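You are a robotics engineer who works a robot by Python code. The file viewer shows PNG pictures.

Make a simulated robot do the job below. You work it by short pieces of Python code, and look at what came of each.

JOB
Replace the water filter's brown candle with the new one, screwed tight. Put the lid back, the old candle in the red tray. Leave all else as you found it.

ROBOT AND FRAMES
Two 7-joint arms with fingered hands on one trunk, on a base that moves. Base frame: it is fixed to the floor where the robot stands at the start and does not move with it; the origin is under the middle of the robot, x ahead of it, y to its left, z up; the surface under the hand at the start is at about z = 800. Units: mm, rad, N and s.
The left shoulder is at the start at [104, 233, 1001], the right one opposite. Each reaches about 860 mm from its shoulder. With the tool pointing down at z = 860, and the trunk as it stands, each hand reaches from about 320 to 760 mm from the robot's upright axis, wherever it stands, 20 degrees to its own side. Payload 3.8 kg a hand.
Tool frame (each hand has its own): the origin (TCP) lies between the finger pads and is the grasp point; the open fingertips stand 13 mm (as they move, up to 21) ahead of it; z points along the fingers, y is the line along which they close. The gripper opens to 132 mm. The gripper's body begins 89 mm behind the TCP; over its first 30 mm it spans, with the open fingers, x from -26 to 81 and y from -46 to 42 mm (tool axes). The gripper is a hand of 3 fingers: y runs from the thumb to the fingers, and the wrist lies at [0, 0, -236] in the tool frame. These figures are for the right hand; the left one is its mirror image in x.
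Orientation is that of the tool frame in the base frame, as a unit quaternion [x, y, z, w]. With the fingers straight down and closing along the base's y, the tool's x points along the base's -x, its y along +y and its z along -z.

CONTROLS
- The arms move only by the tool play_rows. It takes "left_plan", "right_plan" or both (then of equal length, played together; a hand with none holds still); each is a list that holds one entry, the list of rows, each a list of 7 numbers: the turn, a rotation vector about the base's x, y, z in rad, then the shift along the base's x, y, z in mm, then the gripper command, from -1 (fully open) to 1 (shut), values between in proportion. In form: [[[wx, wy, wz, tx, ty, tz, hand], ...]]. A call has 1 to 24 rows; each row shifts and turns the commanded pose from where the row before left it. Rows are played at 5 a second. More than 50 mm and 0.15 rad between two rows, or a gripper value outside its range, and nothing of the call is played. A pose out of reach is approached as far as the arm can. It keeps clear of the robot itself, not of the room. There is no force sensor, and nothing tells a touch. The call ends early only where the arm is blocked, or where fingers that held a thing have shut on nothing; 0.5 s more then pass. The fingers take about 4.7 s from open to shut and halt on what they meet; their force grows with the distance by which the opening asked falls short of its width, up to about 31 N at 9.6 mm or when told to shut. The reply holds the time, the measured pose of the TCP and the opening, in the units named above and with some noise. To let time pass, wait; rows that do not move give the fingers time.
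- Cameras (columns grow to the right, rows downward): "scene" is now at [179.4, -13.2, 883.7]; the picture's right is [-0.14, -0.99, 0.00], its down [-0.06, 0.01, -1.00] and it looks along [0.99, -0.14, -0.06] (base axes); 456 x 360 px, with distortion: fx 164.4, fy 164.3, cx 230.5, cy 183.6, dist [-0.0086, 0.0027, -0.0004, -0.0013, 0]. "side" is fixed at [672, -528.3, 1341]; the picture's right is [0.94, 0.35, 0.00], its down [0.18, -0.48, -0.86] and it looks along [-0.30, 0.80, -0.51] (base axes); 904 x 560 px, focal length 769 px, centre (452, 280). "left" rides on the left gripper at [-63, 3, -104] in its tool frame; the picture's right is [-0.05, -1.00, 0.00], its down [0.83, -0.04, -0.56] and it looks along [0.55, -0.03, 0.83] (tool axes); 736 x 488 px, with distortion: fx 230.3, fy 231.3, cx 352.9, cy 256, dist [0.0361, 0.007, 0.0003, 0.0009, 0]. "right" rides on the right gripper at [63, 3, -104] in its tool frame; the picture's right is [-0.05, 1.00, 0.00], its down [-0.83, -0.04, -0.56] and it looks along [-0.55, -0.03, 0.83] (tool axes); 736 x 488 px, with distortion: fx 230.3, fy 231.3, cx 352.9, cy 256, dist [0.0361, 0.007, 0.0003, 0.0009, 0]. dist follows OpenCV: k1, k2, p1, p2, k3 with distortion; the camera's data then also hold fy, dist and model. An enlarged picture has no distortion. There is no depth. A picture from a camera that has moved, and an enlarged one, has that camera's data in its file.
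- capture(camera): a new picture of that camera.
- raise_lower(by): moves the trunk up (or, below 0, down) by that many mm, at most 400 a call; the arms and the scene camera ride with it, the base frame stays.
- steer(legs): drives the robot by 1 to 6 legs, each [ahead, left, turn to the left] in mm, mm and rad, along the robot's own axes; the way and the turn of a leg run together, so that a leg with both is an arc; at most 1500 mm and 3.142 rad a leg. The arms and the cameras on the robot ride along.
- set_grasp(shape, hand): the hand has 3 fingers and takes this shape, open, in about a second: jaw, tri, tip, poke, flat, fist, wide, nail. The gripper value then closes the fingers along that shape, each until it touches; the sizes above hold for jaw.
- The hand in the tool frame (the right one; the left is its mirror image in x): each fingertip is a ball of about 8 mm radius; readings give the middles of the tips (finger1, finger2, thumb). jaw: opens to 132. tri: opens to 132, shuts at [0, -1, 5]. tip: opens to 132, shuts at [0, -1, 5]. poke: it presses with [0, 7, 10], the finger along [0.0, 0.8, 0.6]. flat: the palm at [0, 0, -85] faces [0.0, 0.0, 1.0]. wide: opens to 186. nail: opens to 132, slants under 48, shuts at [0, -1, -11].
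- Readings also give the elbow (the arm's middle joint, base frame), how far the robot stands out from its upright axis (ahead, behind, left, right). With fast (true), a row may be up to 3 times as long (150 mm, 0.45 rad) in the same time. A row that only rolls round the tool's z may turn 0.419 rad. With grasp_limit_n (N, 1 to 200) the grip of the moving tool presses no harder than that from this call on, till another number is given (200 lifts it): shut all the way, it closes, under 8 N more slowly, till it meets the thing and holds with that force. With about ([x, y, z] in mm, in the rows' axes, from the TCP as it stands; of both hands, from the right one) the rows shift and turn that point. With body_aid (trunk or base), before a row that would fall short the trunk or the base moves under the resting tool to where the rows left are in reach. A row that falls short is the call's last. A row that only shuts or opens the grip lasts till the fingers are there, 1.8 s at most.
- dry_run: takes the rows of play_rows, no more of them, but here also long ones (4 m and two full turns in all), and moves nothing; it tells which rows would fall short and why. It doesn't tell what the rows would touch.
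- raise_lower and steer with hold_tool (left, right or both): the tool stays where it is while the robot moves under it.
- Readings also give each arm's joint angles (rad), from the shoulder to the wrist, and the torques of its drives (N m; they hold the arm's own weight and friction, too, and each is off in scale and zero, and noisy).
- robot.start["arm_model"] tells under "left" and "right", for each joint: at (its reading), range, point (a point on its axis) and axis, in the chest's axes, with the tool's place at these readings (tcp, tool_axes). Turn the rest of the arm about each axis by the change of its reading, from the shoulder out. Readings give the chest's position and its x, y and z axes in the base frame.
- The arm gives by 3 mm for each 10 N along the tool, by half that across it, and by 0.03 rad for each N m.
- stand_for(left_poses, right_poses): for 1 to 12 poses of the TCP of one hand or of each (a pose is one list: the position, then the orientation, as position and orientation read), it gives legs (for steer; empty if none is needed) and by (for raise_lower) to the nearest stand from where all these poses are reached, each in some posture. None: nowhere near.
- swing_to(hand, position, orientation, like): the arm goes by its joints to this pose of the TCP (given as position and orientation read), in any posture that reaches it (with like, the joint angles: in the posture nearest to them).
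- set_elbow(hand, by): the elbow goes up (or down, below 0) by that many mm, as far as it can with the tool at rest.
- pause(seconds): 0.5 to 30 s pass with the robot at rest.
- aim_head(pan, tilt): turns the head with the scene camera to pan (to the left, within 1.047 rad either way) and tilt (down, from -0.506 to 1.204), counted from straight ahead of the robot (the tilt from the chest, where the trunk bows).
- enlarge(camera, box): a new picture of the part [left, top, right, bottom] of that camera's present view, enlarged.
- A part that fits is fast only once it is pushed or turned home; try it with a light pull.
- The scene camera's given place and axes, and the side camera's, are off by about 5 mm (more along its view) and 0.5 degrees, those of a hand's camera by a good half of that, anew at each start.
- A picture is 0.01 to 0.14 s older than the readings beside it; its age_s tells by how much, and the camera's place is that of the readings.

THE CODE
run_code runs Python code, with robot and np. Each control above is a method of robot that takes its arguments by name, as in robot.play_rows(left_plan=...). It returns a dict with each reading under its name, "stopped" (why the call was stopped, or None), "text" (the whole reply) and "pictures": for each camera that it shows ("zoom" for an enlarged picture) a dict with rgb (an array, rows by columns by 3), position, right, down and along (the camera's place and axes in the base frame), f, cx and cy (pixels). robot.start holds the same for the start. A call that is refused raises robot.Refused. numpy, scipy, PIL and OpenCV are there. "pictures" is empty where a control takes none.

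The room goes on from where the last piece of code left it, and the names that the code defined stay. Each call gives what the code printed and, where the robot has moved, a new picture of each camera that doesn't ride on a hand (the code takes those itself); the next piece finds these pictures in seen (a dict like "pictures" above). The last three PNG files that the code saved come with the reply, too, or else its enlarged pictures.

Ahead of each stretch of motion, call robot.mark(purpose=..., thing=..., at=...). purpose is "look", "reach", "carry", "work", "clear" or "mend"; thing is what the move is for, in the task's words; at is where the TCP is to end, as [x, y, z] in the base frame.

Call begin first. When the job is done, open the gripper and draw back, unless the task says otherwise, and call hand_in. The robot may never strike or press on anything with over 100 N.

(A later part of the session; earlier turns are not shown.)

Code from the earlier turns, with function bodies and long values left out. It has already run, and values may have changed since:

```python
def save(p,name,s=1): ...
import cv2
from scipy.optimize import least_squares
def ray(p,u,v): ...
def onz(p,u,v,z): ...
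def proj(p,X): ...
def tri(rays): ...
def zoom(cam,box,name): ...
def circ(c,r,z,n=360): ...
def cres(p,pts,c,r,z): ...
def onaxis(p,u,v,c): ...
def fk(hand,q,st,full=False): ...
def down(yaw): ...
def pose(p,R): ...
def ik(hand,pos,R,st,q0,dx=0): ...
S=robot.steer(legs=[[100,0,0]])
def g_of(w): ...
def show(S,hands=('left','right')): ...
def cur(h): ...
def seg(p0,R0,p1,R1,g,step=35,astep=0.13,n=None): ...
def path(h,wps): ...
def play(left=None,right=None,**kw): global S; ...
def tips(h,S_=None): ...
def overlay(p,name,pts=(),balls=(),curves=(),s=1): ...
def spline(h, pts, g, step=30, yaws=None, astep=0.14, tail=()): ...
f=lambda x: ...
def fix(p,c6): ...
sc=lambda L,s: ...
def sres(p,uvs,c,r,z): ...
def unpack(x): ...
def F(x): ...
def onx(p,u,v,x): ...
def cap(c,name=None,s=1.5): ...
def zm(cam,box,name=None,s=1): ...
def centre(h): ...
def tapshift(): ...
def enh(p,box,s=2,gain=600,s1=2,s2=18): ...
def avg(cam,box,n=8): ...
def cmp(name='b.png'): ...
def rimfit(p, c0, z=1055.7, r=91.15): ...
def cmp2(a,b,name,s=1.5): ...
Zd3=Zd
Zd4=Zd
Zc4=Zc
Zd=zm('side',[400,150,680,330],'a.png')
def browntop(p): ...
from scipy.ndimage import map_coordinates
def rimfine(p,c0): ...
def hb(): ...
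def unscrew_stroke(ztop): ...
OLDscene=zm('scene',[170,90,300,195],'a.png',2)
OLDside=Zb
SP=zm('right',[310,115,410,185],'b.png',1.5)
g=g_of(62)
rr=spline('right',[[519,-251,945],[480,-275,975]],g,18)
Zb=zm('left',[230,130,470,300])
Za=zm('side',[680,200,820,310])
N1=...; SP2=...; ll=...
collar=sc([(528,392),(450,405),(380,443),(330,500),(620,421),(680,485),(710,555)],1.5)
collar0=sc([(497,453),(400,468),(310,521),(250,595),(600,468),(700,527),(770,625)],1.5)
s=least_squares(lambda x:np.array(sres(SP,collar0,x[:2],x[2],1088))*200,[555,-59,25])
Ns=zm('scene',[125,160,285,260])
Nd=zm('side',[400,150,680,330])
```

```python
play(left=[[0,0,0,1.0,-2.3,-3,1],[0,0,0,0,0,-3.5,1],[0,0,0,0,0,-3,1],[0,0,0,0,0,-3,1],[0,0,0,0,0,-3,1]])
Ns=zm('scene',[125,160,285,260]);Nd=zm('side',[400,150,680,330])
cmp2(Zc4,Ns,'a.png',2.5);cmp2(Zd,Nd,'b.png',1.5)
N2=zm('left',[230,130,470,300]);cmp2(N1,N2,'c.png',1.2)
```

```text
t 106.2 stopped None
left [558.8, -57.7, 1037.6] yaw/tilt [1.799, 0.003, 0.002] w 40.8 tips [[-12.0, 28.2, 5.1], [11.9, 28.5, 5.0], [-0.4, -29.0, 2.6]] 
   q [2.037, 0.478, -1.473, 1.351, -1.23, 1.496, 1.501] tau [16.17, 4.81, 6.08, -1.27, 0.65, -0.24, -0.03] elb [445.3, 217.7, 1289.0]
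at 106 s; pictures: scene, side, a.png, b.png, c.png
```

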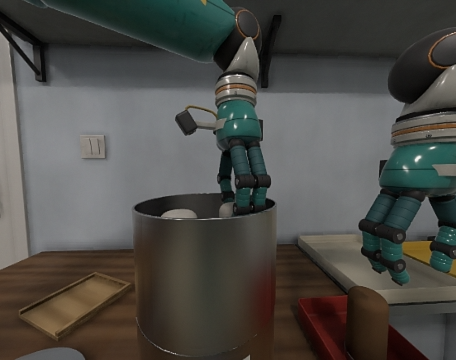

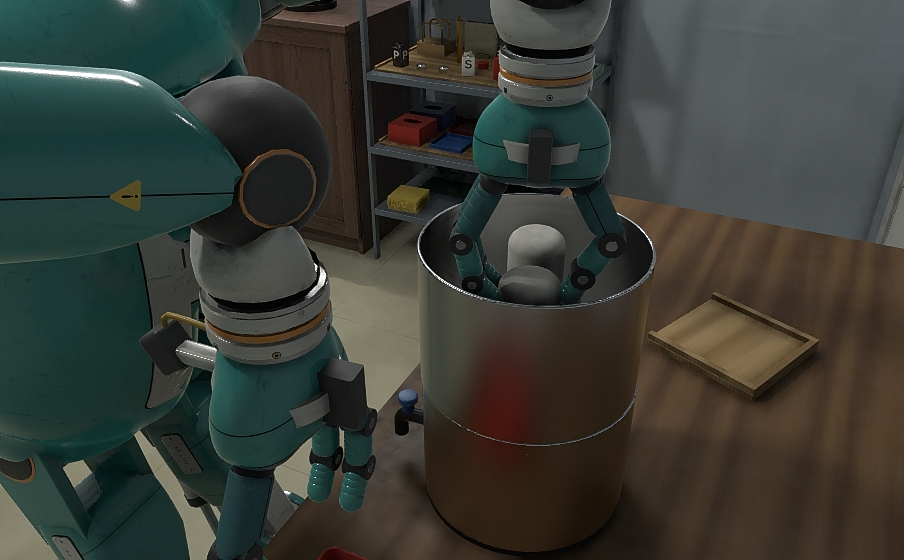

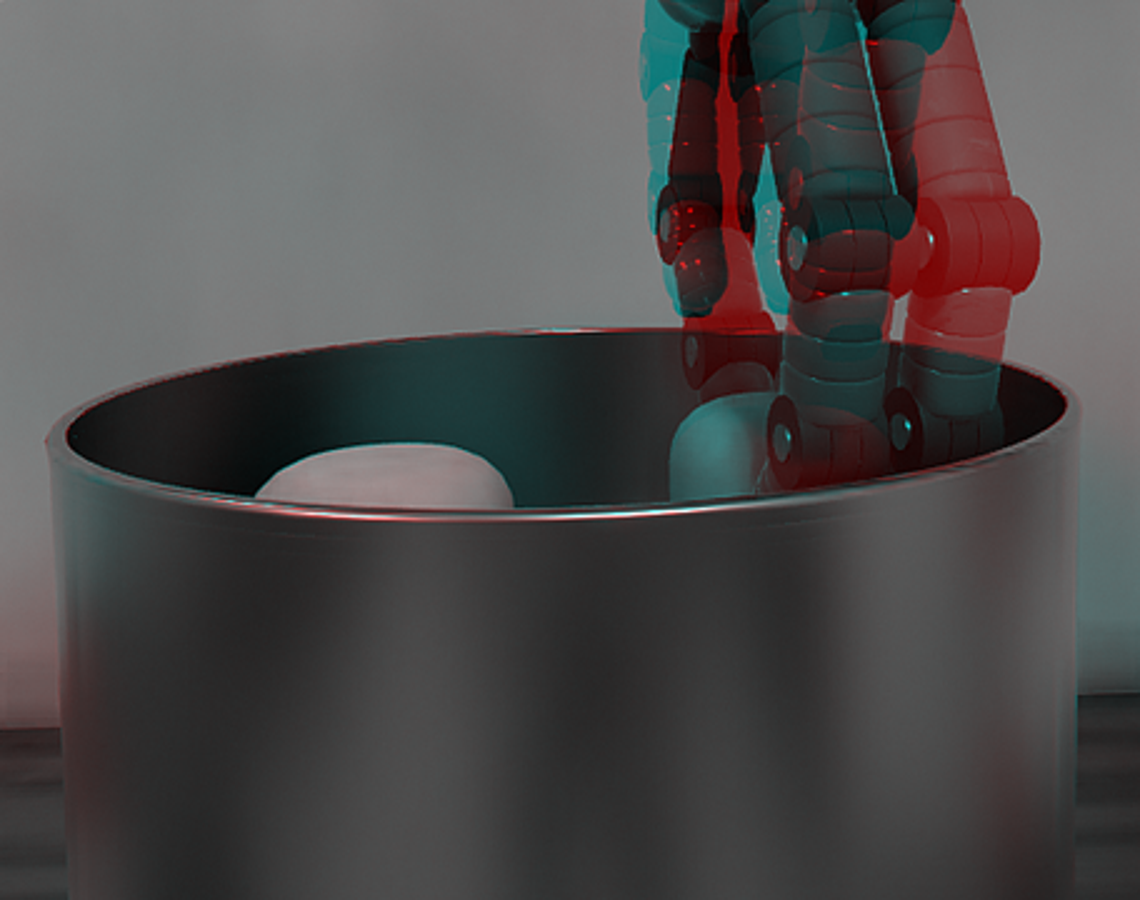

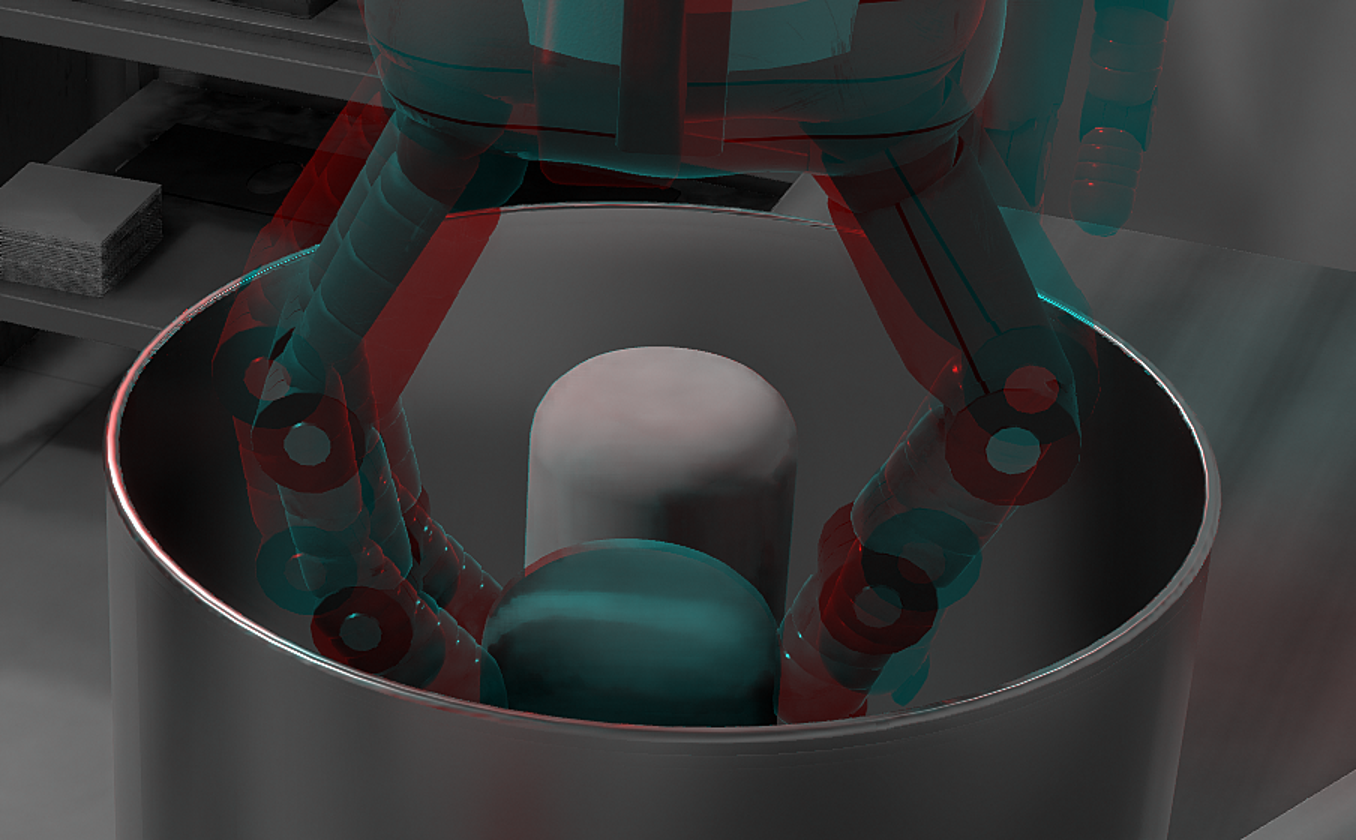

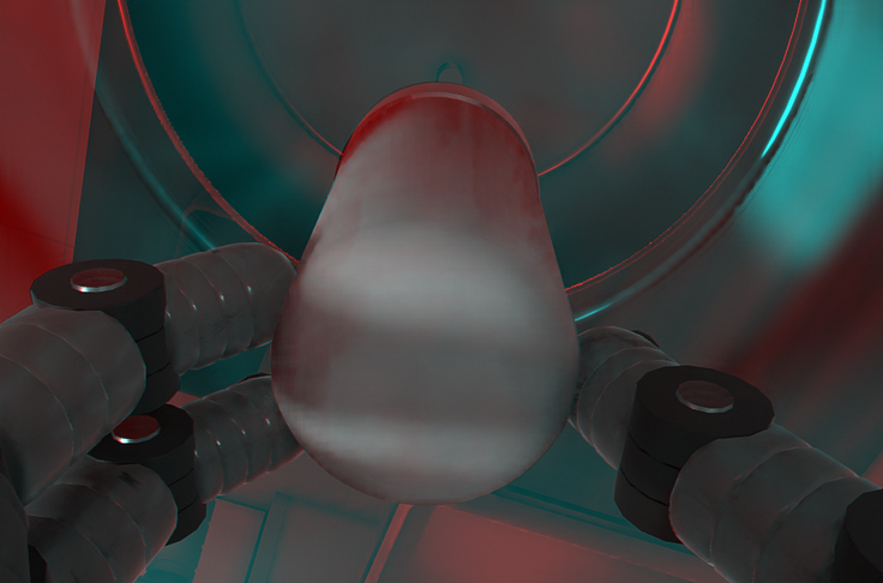

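```python
Nd0=Nd
robot.mark(purpose="work",thing="new candle",at=[557,-57.5,1037])
play(left=[[0,0,-0.148,0,0,-0.15,1.0]]*11)
Za=zm('scene',[170,150,290,240],'a.png',2)
v,c=rimfit(zm('side',[400,150,680,330]),[549,-17]);print(v,c,tapshift())
if not S['stopped'] and np.linalg.norm(c-[548.6,-17.6])<3 and abs(S['left_joint torques'][6])<0.3:
    play(left=[[0,0,-0.148,0,0,-0.04,1.0]]*11)
Nd=zm('side',[400,150,680,330]);cmp2(Nd0,Nd,'b.png',1.5);print(rimfine(Nd,[549,-17]),tapshift())
```

```text
t 108.8 stopped None
left [556.7, -58.0, 1038.0] yaw/tilt [0.164, -0.006, 0.0] w 40.8 tips [[-12.0, 28.2, 5.1], [11.9, 28.5, 5.0], [-0.4, -29.0, 2.6]] 
   q [1.95, 0.468, -1.339, 1.363, -1.347, 1.583, -0.094] tau [16.48, 5.55, 5.49, -1.94, -0.81, -0.35, -0.2] elb [452.3, 222.8, 1262.9]
13.146225 [549. -18.] [ -5.18 -13.63   0.  ]
t 111.3 stopped None
left [556.5, -55.9, 1038.6] yaw/tilt [-1.462, -0.003, 0.0] w 40.8 tips [[-12.0, 28.2, 5.1], [11.9, 28.5, 5.0], [-0.4, -29.0, 2.6]] 
   q [1.89, 0.454, -1.246, 1.365, -1.421, 1.653, -1.71] tau [17.32, 4.23, 7.56, -0.42, -0.14, -1.49, -0.08] elb [452.3, 225.2, 1244.8]
[550.37 -18.27] [ -5.1  -13.53   0.  ]
at 111 s; pictures: scene, side, a.png, b.png
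```

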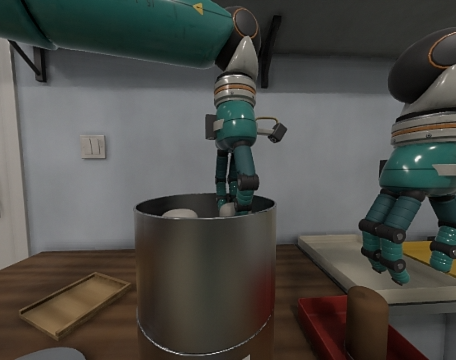

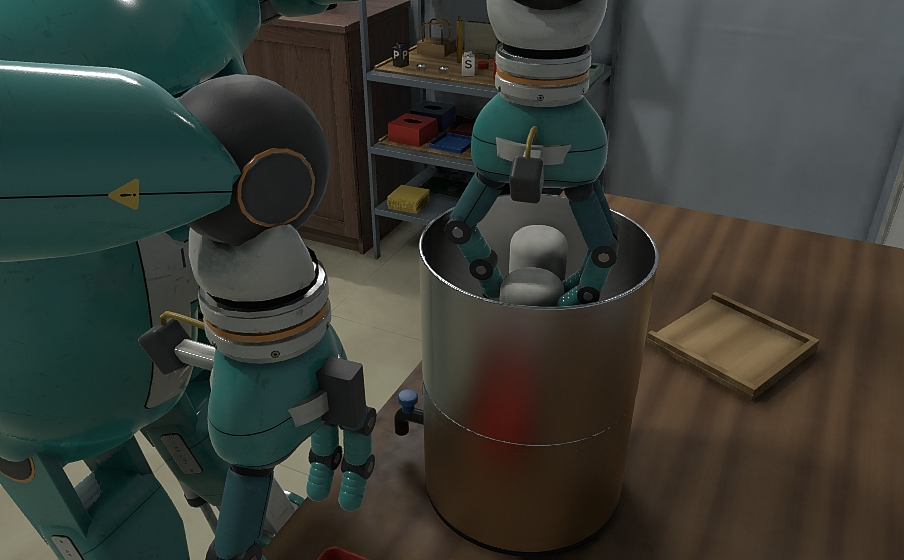

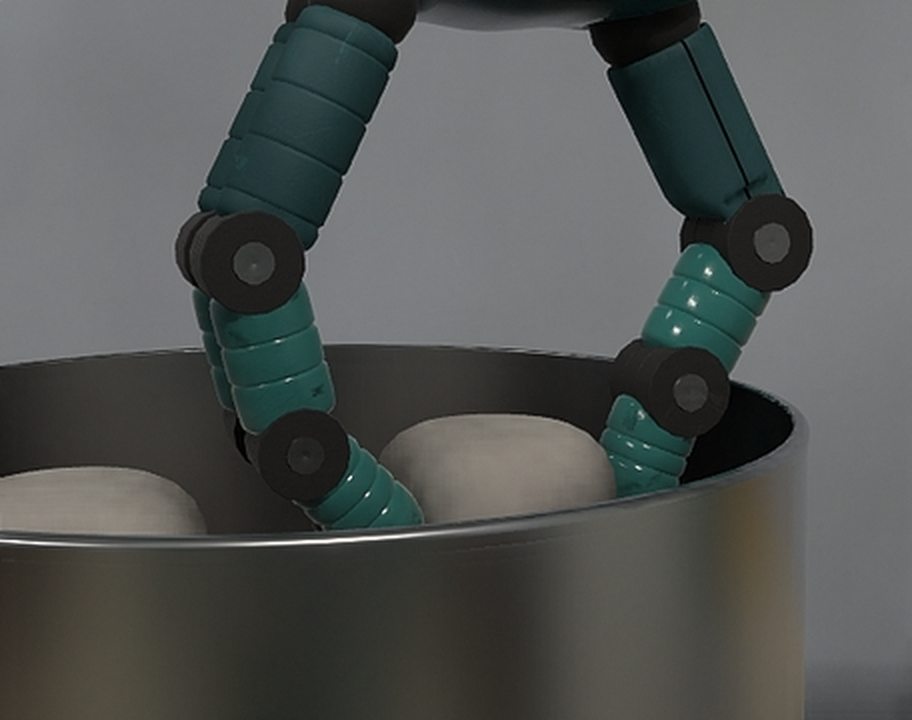

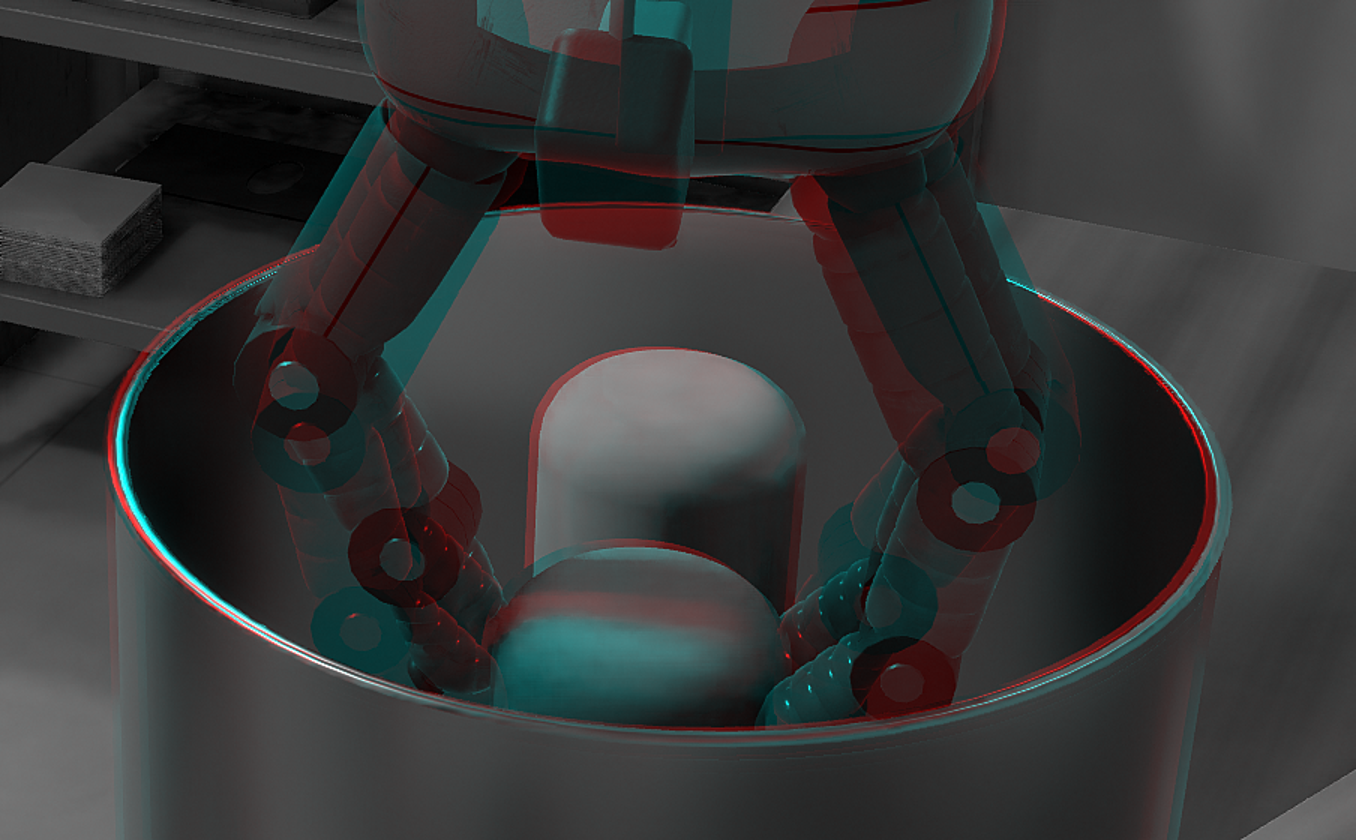

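```python
def edgetop(p,X,half=40,win=14):
    a=np.log(cv2.GaussianBlur(p['rgb'].astype(np.float32).mean(2),(0,0),1.0)+5);gy=np.abs(np.gradient(a,axis=0))
    u0,v0=proj(p,X)[0];best=(-1,)
    du=np.arange(-half,half+1)
    for uc in np.arange(u0-14,u0+14.1,1):
        for vc in np.arange(v0-win,v0+win,.2):
            s=map_coordinates(gy,[vc+du**2/330.,uc+du],order=1).mean()
            if s>best[0]: best=(s,uc,vc)
    return best
def hw(p=None,zg=1043):
    p=p or zm('side',[400,150,680,330],'a.png')
    c=rimfine(p,[551,-17]);s,u,v=edgetop(p,[550.5,c[1]-19,zg]);o,d=ray(p,u,v);y=c[1]-19;X=o+d*(y-o[1])/d[1];print('rim',c,'top',X,round(float(s),3));return c,X
for p in (Zd3,Zd4,Zd,Nd0,Nd): hw(p)
g=g_of(58)
def yaw_of(h): return (cur(h)[1]*down(0).inv()).as_euler('zyx')[0]
def rewind(xy,z,yaw0=1.78):
    robot.mark(purpose="reach",thing="new candle",at=[xy[0],xy[1],z])
    p,R=cur('left');yaw=yaw_of('left')
    up=1075-p[2];n=int(np.ceil((yaw0-yaw-0.248)/0.4));w=(yaw0-yaw-0.248)/n
    play(left=[[0,0,0,0,0,0,g],[0,0,0.1,0,0,up/2,g],[0,0,0.148,0,0,up/2,g]]+[[0,0,w,0,0,0,g]]*n)
    return not S['stopped']
def regrip(xy,z,yaw0=1.78):
    play(left=path('left',[([xy[0],xy[1],z],down(yaw0),g,13)])+[[0,0,0,0,0,0,1.0]])
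    print(centre('left'))
    return (38<S['left_width']<45) and not S['stopped']
def turn(n,dz=-0.06,a=0.148):
    robot.mark(purpose="work",thing="new candle",at=[float(v) for v in cur('left')[0]+[0,0,n*dz]])
    play(left=[[0,0,-a,0,0,dz,1.0]]*n);return not S['stopped']
XY=[556.8,-57.5]
if rewind(XY,1038.5):
    c,X=hw()
    if 1043.5<X[2]<1045.2 and regrip(XY,1038.5): turn(22);hw()
```

```text
rim [550.23 -16.93] top [ 552.32  -35.93 1042.41] 0.122
rim [548.96 -17.77] top [ 550.74  -36.77 1043.29] 0.116
rim [548.45 -17.54] top [ 550.19  -36.54 1044.09] 0.135
rim [548.6  -17.54] top [ 550.34  -36.54 1046.01] 0.218
rim [550.37 -18.27] top [ 551.92  -37.27 1045.19] 0.275
t 114.9 stopped None
left [556.6, -58.2, 1073.8] yaw/tilt [1.783, 0.001, 0.006] w 58.0 tips [[-12.1, 36.6, 5.0], [12.6, 36.8, 5.2], [-0.2, -38.0, 4.2]] 
   q [2.108, 0.487, -1.48, 1.311, -1.162, 1.532, 1.454] tau [16.47, 6.18, 5.81, -2.37, 0.0, 0.0, 0.01] elb [434.7, 216.2, 1310.7]
rim [550.32 -18.05] top [ 551.92  -37.05 1045.07] 0.185
t 117.4 stopped None
left [556.5, -58.0, 1036.6] yaw/tilt [1.783, 0.001, -0.002] w 42.3 tips [[-11.9, 26.1, 4.1], [11.2, 25.6, 5.1], [-0.4, -30.6, 4.0]] 
   q [2.054, 0.485, -1.506, 1.36, -1.204, 1.464, 1.478] tau [16.42, 5.34, 5.81, -2.86, -0.04, 0.1, -0.05] elb [440.3, 219.6, 1293.3]
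(array([557.46, -56.84]), np.float64(29.41301789065327))
t 122.2 stopped None
left [558.6, -57.5, 1036.3] yaw/tilt [-1.475, -0.004, 0.004] w 40.9 tips [[-12.3, 26.1, 4.9], [11.7, 25.5, 5.8], [-0.4, -30.6, 4.0]] 
   q [1.911, 0.456, -1.286, 1.356, -1.396, 1.627, -1.735] tau [16.74, 3.32, 7.08, -0.65, 0.8, -0.42, -0.06] elb [453.0, 221.1, 1252.2]
rim [550.41 -18.3 ] top [ 551.96  -37.3  1044.34] 0.253
at 122 s; pictures: scene, side, a.png
```

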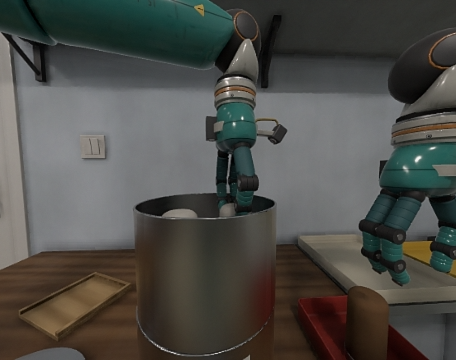

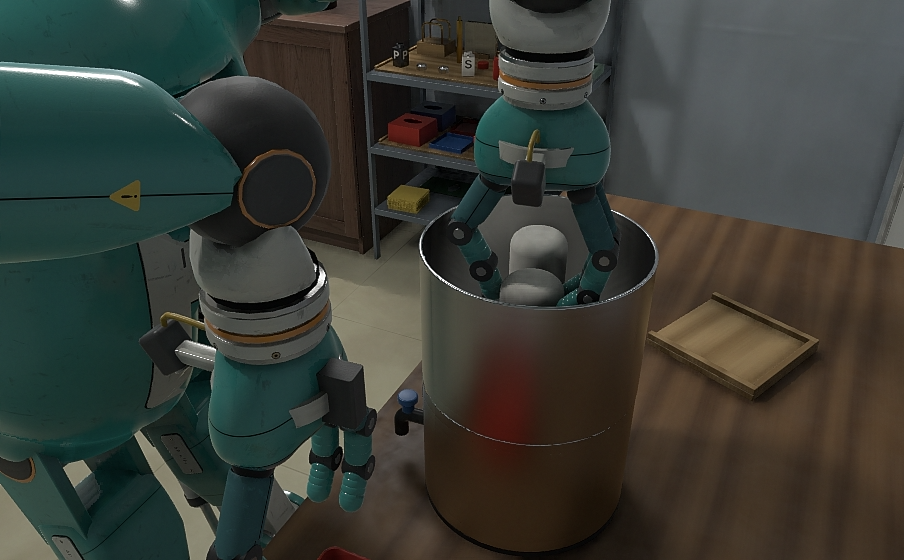

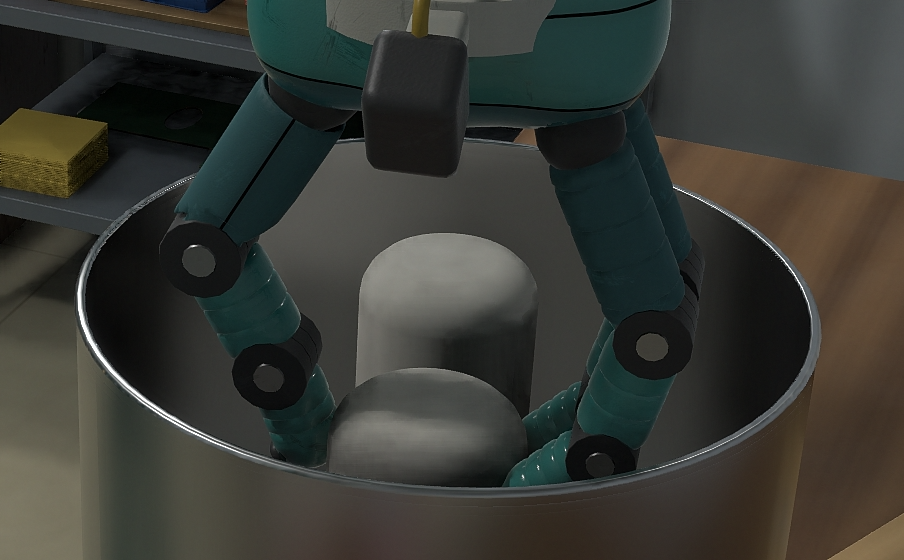

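```python
XY=[557.8,-57.8];prev=1044.34
for k in range(3):
    if not rewind(XY,1038.5): break
    if not regrip(XY,1038.5): break
    if not turn(22,-0.04): break
    c,X=hw(zg=1042)
    if np.linalg.norm(c-[550.4,-18.2])>3 or abs(S['left_joint torques'][6])>0.25 or not 0.5<prev-X[2]<1.2: print('check');break
    prev=X[2]
```

```text
t 125.7 stopped None
left [557.6, -57.1, 1073.8] yaw/tilt [1.783, 0.001, -0.002] w 58.2 tips [[-11.9, 36.4, 5.1], [12.0, 37.4, 5.1], [-0.7, -37.6, 4.1]] 
   q [2.133, 0.497, -1.522, 1.318, -1.126, 1.499, 1.443] tau [16.43, 5.94, 5.22, -2.41, 0.14, 0.0, -0.03] elb [430.9, 216.4, 1315.7]
t 128.0 stopped None
left [558.7, -57.8, 1037.6] yaw/tilt [1.776, 0.001, -0.004] w 41.7 tips [[-12.0, 27.9, 4.9], [12.2, 28.3, 4.6], [0.0, -28.5, 3.0]] 
   q [2.084, 0.485, -1.546, 1.354, -1.169, 1.438, 1.457] tau [16.35, 5.39, 5.92, -1.46, 0.41, 0.31, 0.01] elb [437.2, 216.9, 1301.5]
(array([557.74, -58.58]), np.float64(29.599282971919802))
t 132.8 stopped None
left [558.2, -55.9, 1036.0] yaw/tilt [-1.485, 0.003, 0.003] w 41.7 tips [[-12.0, 27.9, 4.9], [12.2, 28.3, 4.6], [0.0, -28.5, 3.0]] 
   q [1.913, 0.459, -1.29, 1.354, -1.382, 1.623, -1.749] tau [18.3, 4.95, 8.49, -1.65, -0.23, -1.51, -0.09] elb [454.1, 221.6, 1256.7]
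rim [550.45 -18.31] top [ 551.96  -37.31 1043.34] 0.249
t 136.4 stopped None
left [557.6, -58.8, 1078.4] yaw/tilt [1.783, -0.003, 0.0] w 58.0 tips [[-12.1, 37.2, 5.0], [12.4, 36.9, 4.9], [0.5, -38.0, 4.5]] 
   q [2.168, 0.492, -1.564, 1.307, -1.087, 1.482, 1.426] tau [15.7, 6.38, 5.71, -2.19, 0.01, -0.05, 0.05] elb [427.0, 210.7, 1328.5]
t 138.9 stopped None
left [557.9, -57.5, 1040.2] yaw/tilt [1.783, -0.001, 0.002] w 40.1 tips [[-11.6, 27.5, 4.7], [11.0, 25.8, 4.6], [-0.4, -28.9, 3.6]] 
   q [2.114, 0.485, -1.592, 1.356, -1.133, 1.412, 1.454] tau [15.53, 5.22, 5.48, -2.11, 0.53, 0.14, -0.05] elb [437.9, 211.0, 1309.7]
(array([557.39, -55.25]), np.float64(28.99601684145816))
t 143.7 stopped None
left [557.3, -58.1, 1039.2] yaw/tilt [-1.477, -0.007, 0.005] w 40.1 tips [[-11.6, 27.5, 4.7], [11.0, 25.8, 4.6], [0.7, -27.4, 3.0]] 
   q [1.934, 0.464, -1.311, 1.361, -1.37, 1.607, -1.738] tau [16.6, 3.76, 6.89, -0.55, 0.23, -0.56, -0.09] elb [450.1, 222.4, 1258.8]
rim [550.43 -18.32] top [ 552.01  -37.32 1042.49] 0.261
t 147.2 stopped None
left [557.4, -58.0, 1073.8] yaw/tilt [1.779, 0.003, -0.0] w 58.1 tips [[-11.7, 36.2, 5.0], [12.3, 36.9, 5.0], [-0.2, -37.7, 4.3]] 
   q [2.176, 0.497, -1.59, 1.318, -1.068, 1.461, 1.417] tau [16.23, 5.86, 5.52, -3.11, 0.07, 0.1, 0.07] elb [426.5, 210.8, 1328.6]
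t 149.6 stopped None
left [559.2, -57.9, 1038.3] yaw/tilt [1.778, 0.003, -0.0] w 40.4 tips [[-11.7, 27.5, 5.1], [11.8, 27.0, 4.5], [-0.2, -27.5, 3.0]] 
   q [2.128, 0.485, -1.616, 1.353, -1.11, 1.398, 1.438] tau [16.23, 5.72, 5.91, -2.89, 0.24, 0.12, -0.03] elb [437.5, 209.6, 1309.9]
(array([557.97, -57.64]), np.float64(28.642378737688833))
t 154.9 stopped None
left [558.2, -56.2, 1038.0] yaw/tilt [-1.475, -0.001, -0.001] w 40.1 tips [[-11.7, 27.5, 5.1], [11.8, 27.0, 4.5], [-0.7, -28.9, 2.8]] 
   q [1.939, 0.468, -1.328, 1.363, -1.358, 1.59, -1.738] tau [19.0, 7.66, 7.54, -1.44, -0.17, 0.53, -0.1] elb [449.7, 220.5, 1262.2]
rim [550.46 -18.34] top [ 552.06  -37.34 1041.58] 0.255
at 155 s; pictures: scene, side, a.png
```

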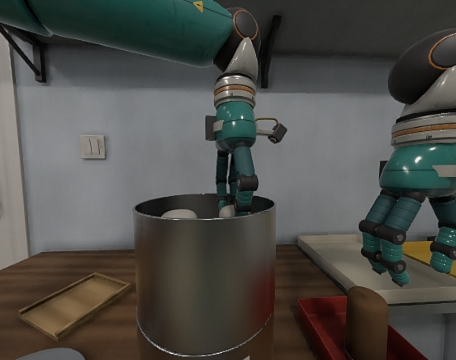

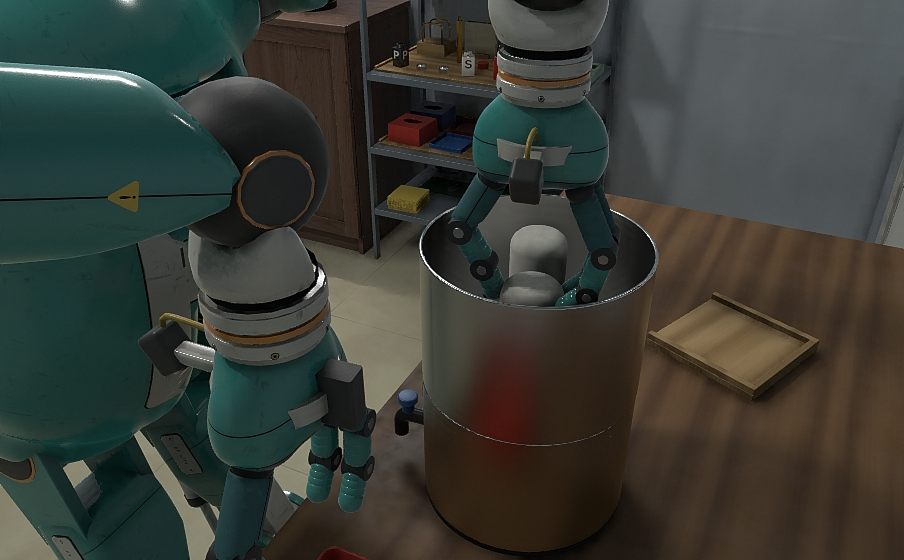

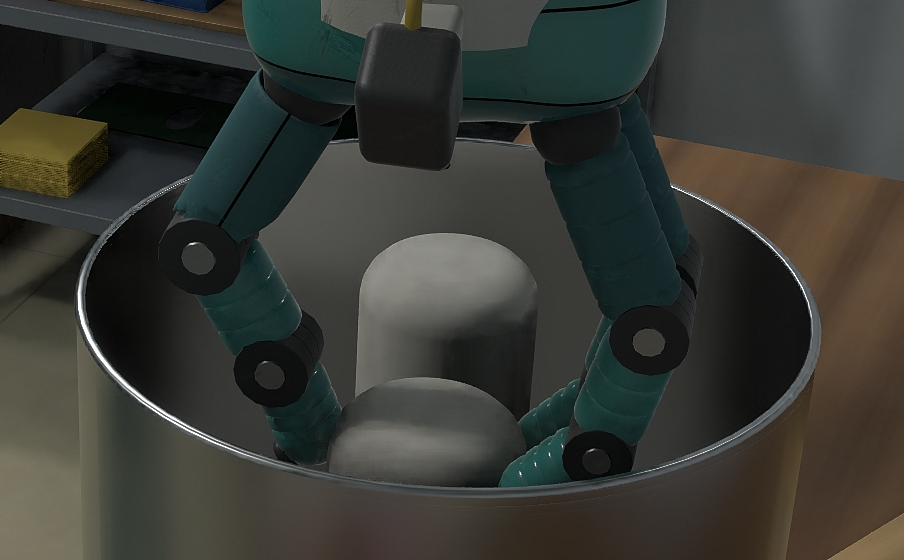

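```python
def tq(h='left',n=6):
    return np.mean([robot.capture(camera='scene')[h+'_joint torques'] for _ in range(n)],0)
if rewind(XY,1036.5):
    T0=tq();print('free',T0)
    if regrip(XY,1036.5):
        turn(13,-0.03);print(tq()-T0);hw(zg=1041)
        for k in range(3):
            if abs((tq()-T0)[6])>0.2: break
            turn(2,-0.3);print(tq()-T0);c,X=hw(zg=1041)
            if np.linalg.norm(c-[550.4,-18.3])>1.5: break
```

```text
t 159.0 stopped None
left [558.8, -57.9, 1075.5] yaw/tilt [1.778, -0.002, -0.004] w 56.8 tips [[-12.0, 35.6, 5.5], [12.1, 35.9, 4.7], [-0.7, -37.4, 4.3]] 
   q [2.201, 0.497, -1.628, 1.318, -1.035, 1.435, 1.401] tau [15.85, 5.42, 4.85, -2.66, 0.02, -0.01, -0.05] elb [427.0, 208.2, 1335.8]
Traceback (most recent call last):
  File "code48", line 5, in <module>
    T0=tq();print('free',T0)
  File "code48", line 3, in tq
    return np.mean([robot.capture(camera='scene')[h+'_joint torques'] for _ in range(n)],0)
                    ~~~~~~~~~~~~~~~~~~~~~~~~~~~~~^^^^^^^^^^^^^^^^^^^^
KeyError: 'left_joint torques'
at 159 s; pictures: scene, side
```

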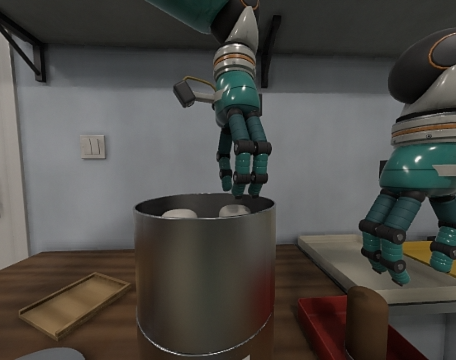

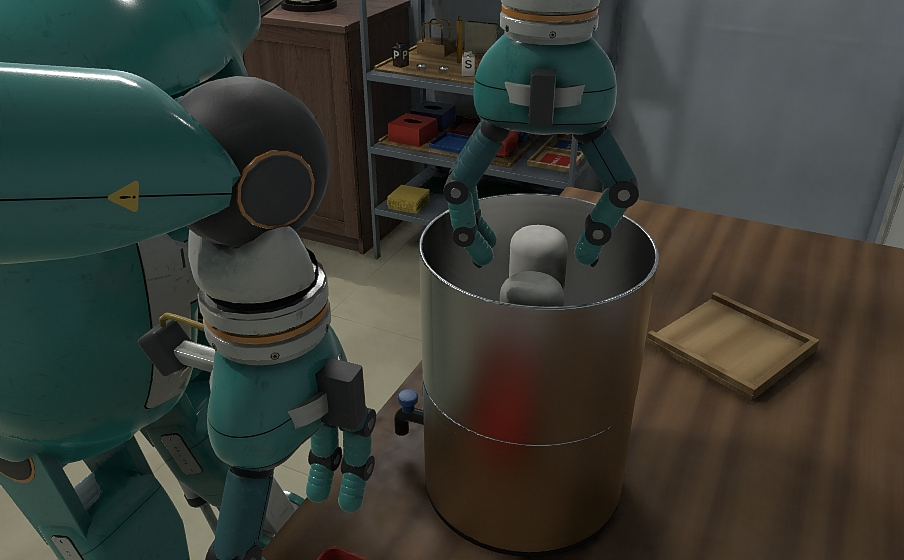

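```python
t7=lambda: S['left_joint torques'][6]
E0=zm('side',[380,170,700,560])
if regrip(XY,1036.5):
    turn(13,-0.03);hw(zg=1041)
    for k in range(4):
        if abs(t7())>0.22: break
        turn(2,-0.3);c,X=hw(zg=1041)
        if np.linalg.norm(c-[550.4,-18.3])>1.5: break
E1=zm('side',[380,170,700,560]);cmp2(E0,E1,'b.png')
```

```text
t 162.1 stopped None
left [557.8, -58.1, 1036.7] yaw/tilt [1.776, -0.001, 0.007] w 40.8 tips [[-11.7, 27.1, 5.0], [12.8, 26.5, 5.5], [-0.3, -30.0, 2.8]] 
   q [2.154, 0.478, -1.66, 1.356, -1.082, 1.37, 1.433] tau [17.47, 4.76, 6.74, -2.04, 0.68, -0.08, 0.05] elb [431.7, 209.5, 1318.2]
(array([558.05, -57.89]), np.float64(29.722894914983595))
t 165.2 stopped None
left [558.2, -58.1, 1035.9] yaw/tilt [-0.14, -0.002, -0.006] w 40.9 tips [[-11.7, 27.1, 5.0], [12.8, 26.5, 5.5], [-0.3, -30.0, 2.8]] 
   q [2.012, 0.487, -1.445, 1.374, -1.262, 1.497, -0.419] tau [17.6, 5.59, 7.65, -1.17, 0.5, -0.04, -0.16] elb [446.9, 220.4, 1283.5]
rim [550.19 -19.22] top [ 551.01  -38.22 1041.  ] 0.227
t 166.0 stopped None
left [558.1, -58.2, 1035.7] yaw/tilt [-0.436, -0.001, -0.004] w 40.9 tips [[-11.7, 27.1, 5.0], [12.8, 26.5, 5.5], [-0.3, -30.0, 2.8]] 
   q [1.995, 0.482, -1.417, 1.37, -1.285, 1.52, -0.71] tau [18.38, 6.1, 7.02, -1.8, -0.12, 0.16, -0.1] elb [447.9, 221.1, 1278.7]
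rim [550.05 -19.19] top [ 550.    -38.19 1040.79] 0.166
t 166.7 stopped None
left [558.1, -58.2, 1035.4] yaw/tilt [-0.73, -0.0, -0.004] w 41.0 tips [[-11.7, 27.1, 5.0], [12.8, 26.5, 5.5], [-0.3, -30.0, 2.8]] 
   q [1.988, 0.48, -1.414, 1.365, -1.286, 1.524, -1.009] tau [16.39, 5.98, 6.29, -1.45, -0.06, 0.0, -0.32] elb [447.0, 219.8, 1272.4]
rim [550.05 -19.06] top [ 550.    -38.06 1040.67] 0.243
at 167 s; pictures: scene, side, a.png, b.png
```

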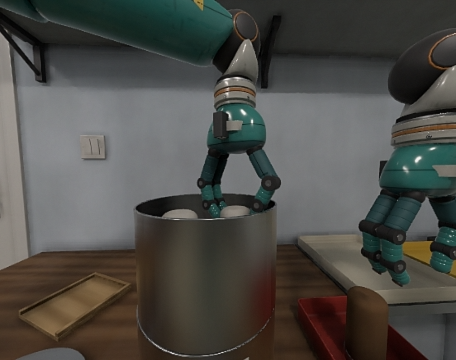

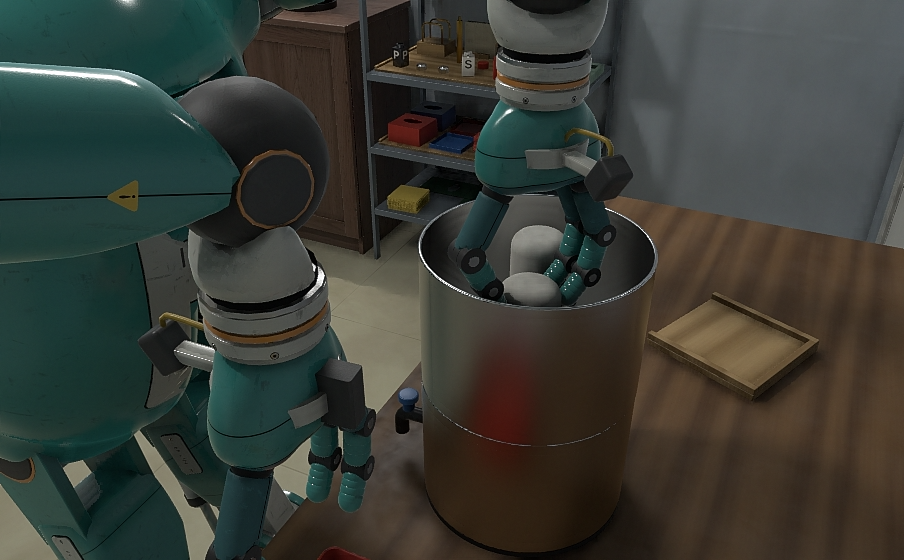

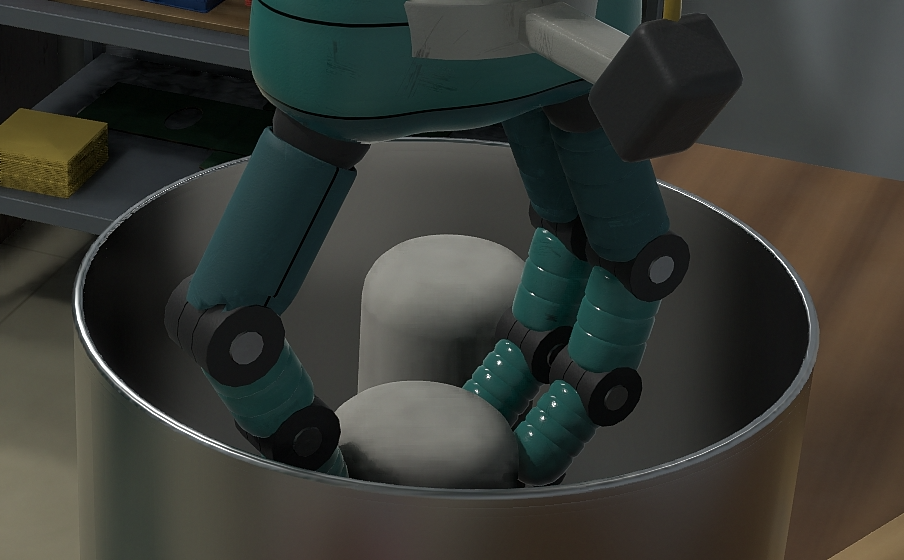

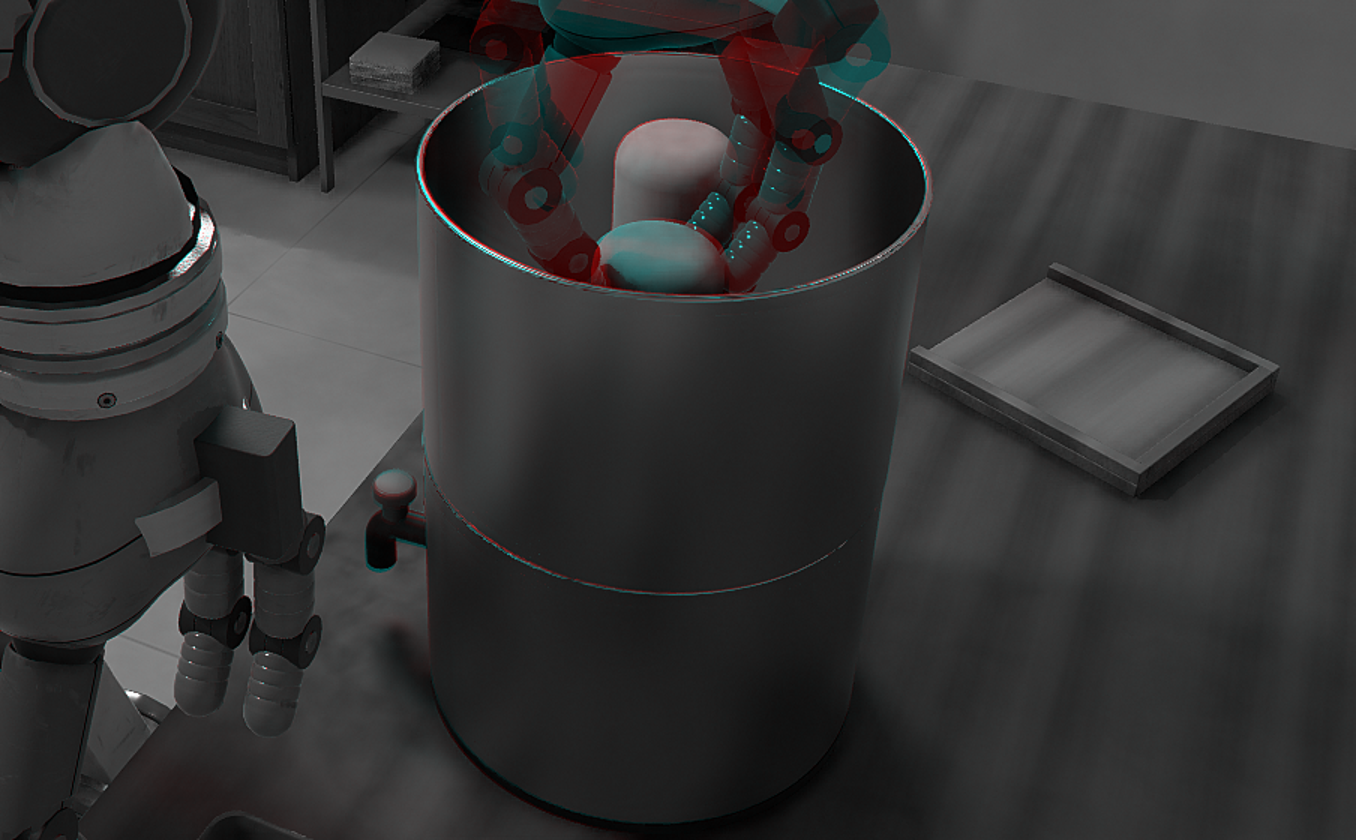

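```python
E0=E1
robot.mark(purpose="work",thing="new candle",at=[558,-58,1034])
play(left=[[0,0,-0.03,0,0,-2,1.0],[0,0,-0.07,0,0,-1.5,1.0]]);c,X=hw(zg=1041)
for k in range(2):
    if np.linalg.norm(c-[550.05,-19.1])>2.5 or abs(t7())>0.9: break
    play(left=[[0,0,-0.1,0,0,-0.5,1.0]]);c,X=hw(zg=1041)
E1=zm('side',[380,170,700,560]);cmp2(E0,E1,'b.png')
```

```text
t 167.4 stopped None
left [557.0, -58.1, 1034.1] yaw/tilt [-0.825, -0.005, -0.009] w 40.8 tips [[-11.7, 27.1, 5.0], [12.8, 26.5, 5.5], [-0.3, -30.0, 2.8]] 
   q [1.983, 0.482, -1.405, 1.374, -1.297, 1.522, -1.098] tau [13.42, 4.06, 3.69, -1.16, 0.0, 0.5, -0.38] elb [450.0, 224.2, 1275.0]
rim [550.06 -19.01] top [ 550.01  -38.01 1040.62] 0.241
t 168.0 stopped None
left [556.8, -58.0, 1034.0] yaw/tilt [-0.916, -0.003, -0.008] w 40.8 tips [[-11.7, 27.1, 5.0], [12.8, 26.5, 5.5], [-0.3, -30.0, 2.8]] 
   q [1.976, 0.48, -1.398, 1.37, -1.302, 1.531, -1.189] tau [13.86, 3.83, 4.62, -0.62, -0.21, -0.22, -0.59] elb [449.2, 224.4, 1271.4]
rim [550.19 -18.87] top [ 550.01  -37.87 1040.56] 0.227
t 168.5 stopped None
left [554.9, -57.2, 1034.9] yaw/tilt [-1.006, 0.002, -0.008] w 40.8 tips [[-13.0, 25.6, 4.7], [11.4, 26.7, 5.7], [-0.3, -30.0, 2.8]] 
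   q [1.97, 0.478, -1.389, 1.368, -1.304, 1.538, -1.278] tau [14.54, 5.04, 4.51, -1.39, -1.14, -0.78, -0.83] elb [448.8, 224.0, 1271.7]
rim [550.4  -17.68] top [ 547.45  -36.68 1040.32] 0.166
at 169 s; pictures: scene, side, a.png, b.png
```

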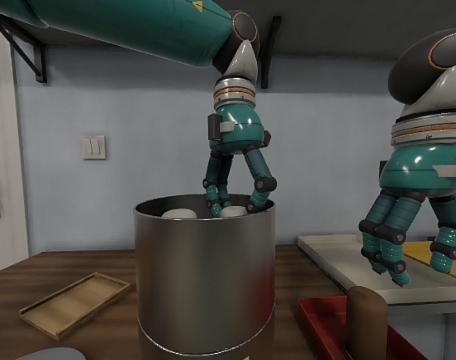

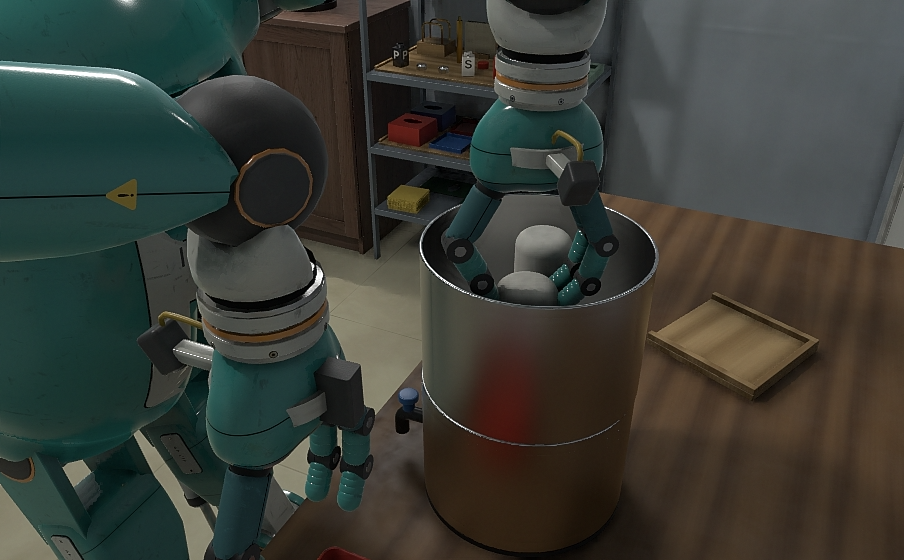

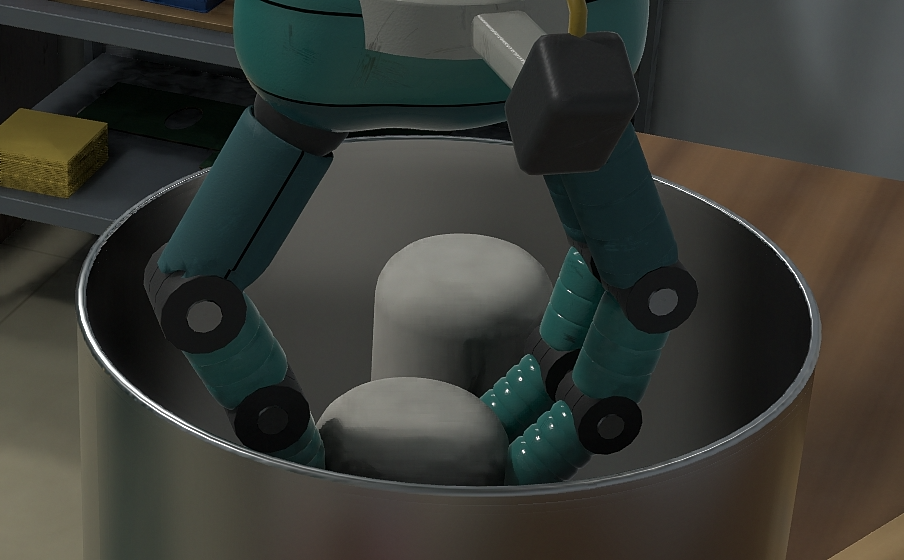

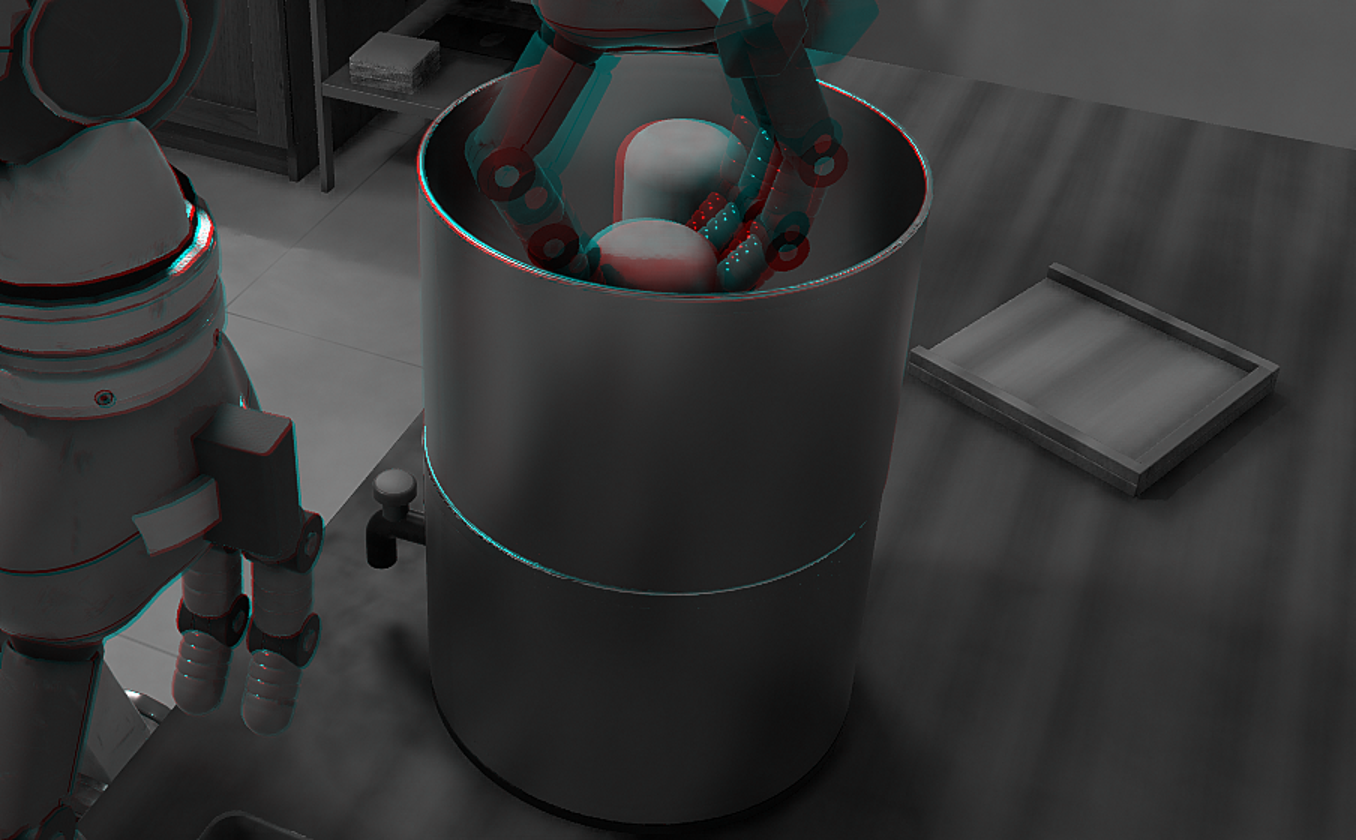

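```python
robot.mark(purpose="clear",thing="new candle",at=[557,-58,1095])
g=g_of(54)
play(left=[[0,0,0.04,-1.5,0.5,4,1.0],[0,0,0,0,0,0,g]])
robot.mark(purpose="reach",thing="lid",at=[513.8,238,846])
p=cur('left')[0];y0=yaw_of('left');g=g_of(58)
ll=[[0,0,0,0,0,12,g_of(54)],[0,0,0,0,0,20,g_of(54)]]
ll+=spline('left',[[p[0]-3,p[1]+15,1105-32],[535,100,1112-32],[518,205,1060-32],[513.8,238,970-32],[513.8,238,895-32]],g,27,yaws=[-y0*.1,-y0*.45,-y0*.8,-y0,-y0])
play(left=ll)
c,X=hw(zg=1041)
Zb=zm('left',[200,20,510,300]);overlay(Zb,'b.png',balls=tips('left'),curves=[circ([513.8,236.1],16.3,847.5),circ([513.8,236.1],93.9,813.5)],s=1.5)
Zc=zm('scene',[125,160,285,260],'c.png',2)
```

```text
t 170.4 stopped None
left [555.4, -57.3, 1034.9] yaw/tilt [-0.996, -0.001, -0.003] w 54.5 tips [[-11.4, 34.2, 5.4], [11.2, 35.4, 5.3], [-0.2, -36.1, 4.4]] 
   q [1.974, 0.48, -1.391, 1.375, -1.307, 1.539, -1.26] tau [16.27, 5.57, 6.0, -1.29, 0.04, -0.04, 0.04] elb [450.1, 224.1, 1272.8]
t 174.9 stopped None
left [512.4, 238.0, 894.8] yaw/tilt [0.002, -0.002, 0.006] w 58.0 tips [[-12.2, 37.6, 5.3], [11.9, 36.8, 5.5], [-0.3, -37.8, 4.0]] 
   q [1.609, 1.264, -1.58, 2.018, -1.559, 1.237, -0.483] tau [12.39, 4.84, 6.05, 0.01, -0.07, -0.05, 0.01] elb [357.0, 471.7, 1229.4]
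rim [550.21 -17.54] top [ 547.2   -36.54 1040.27] 0.21
at 175 s; pictures: scene, side, a.png, b.png, c.png
```

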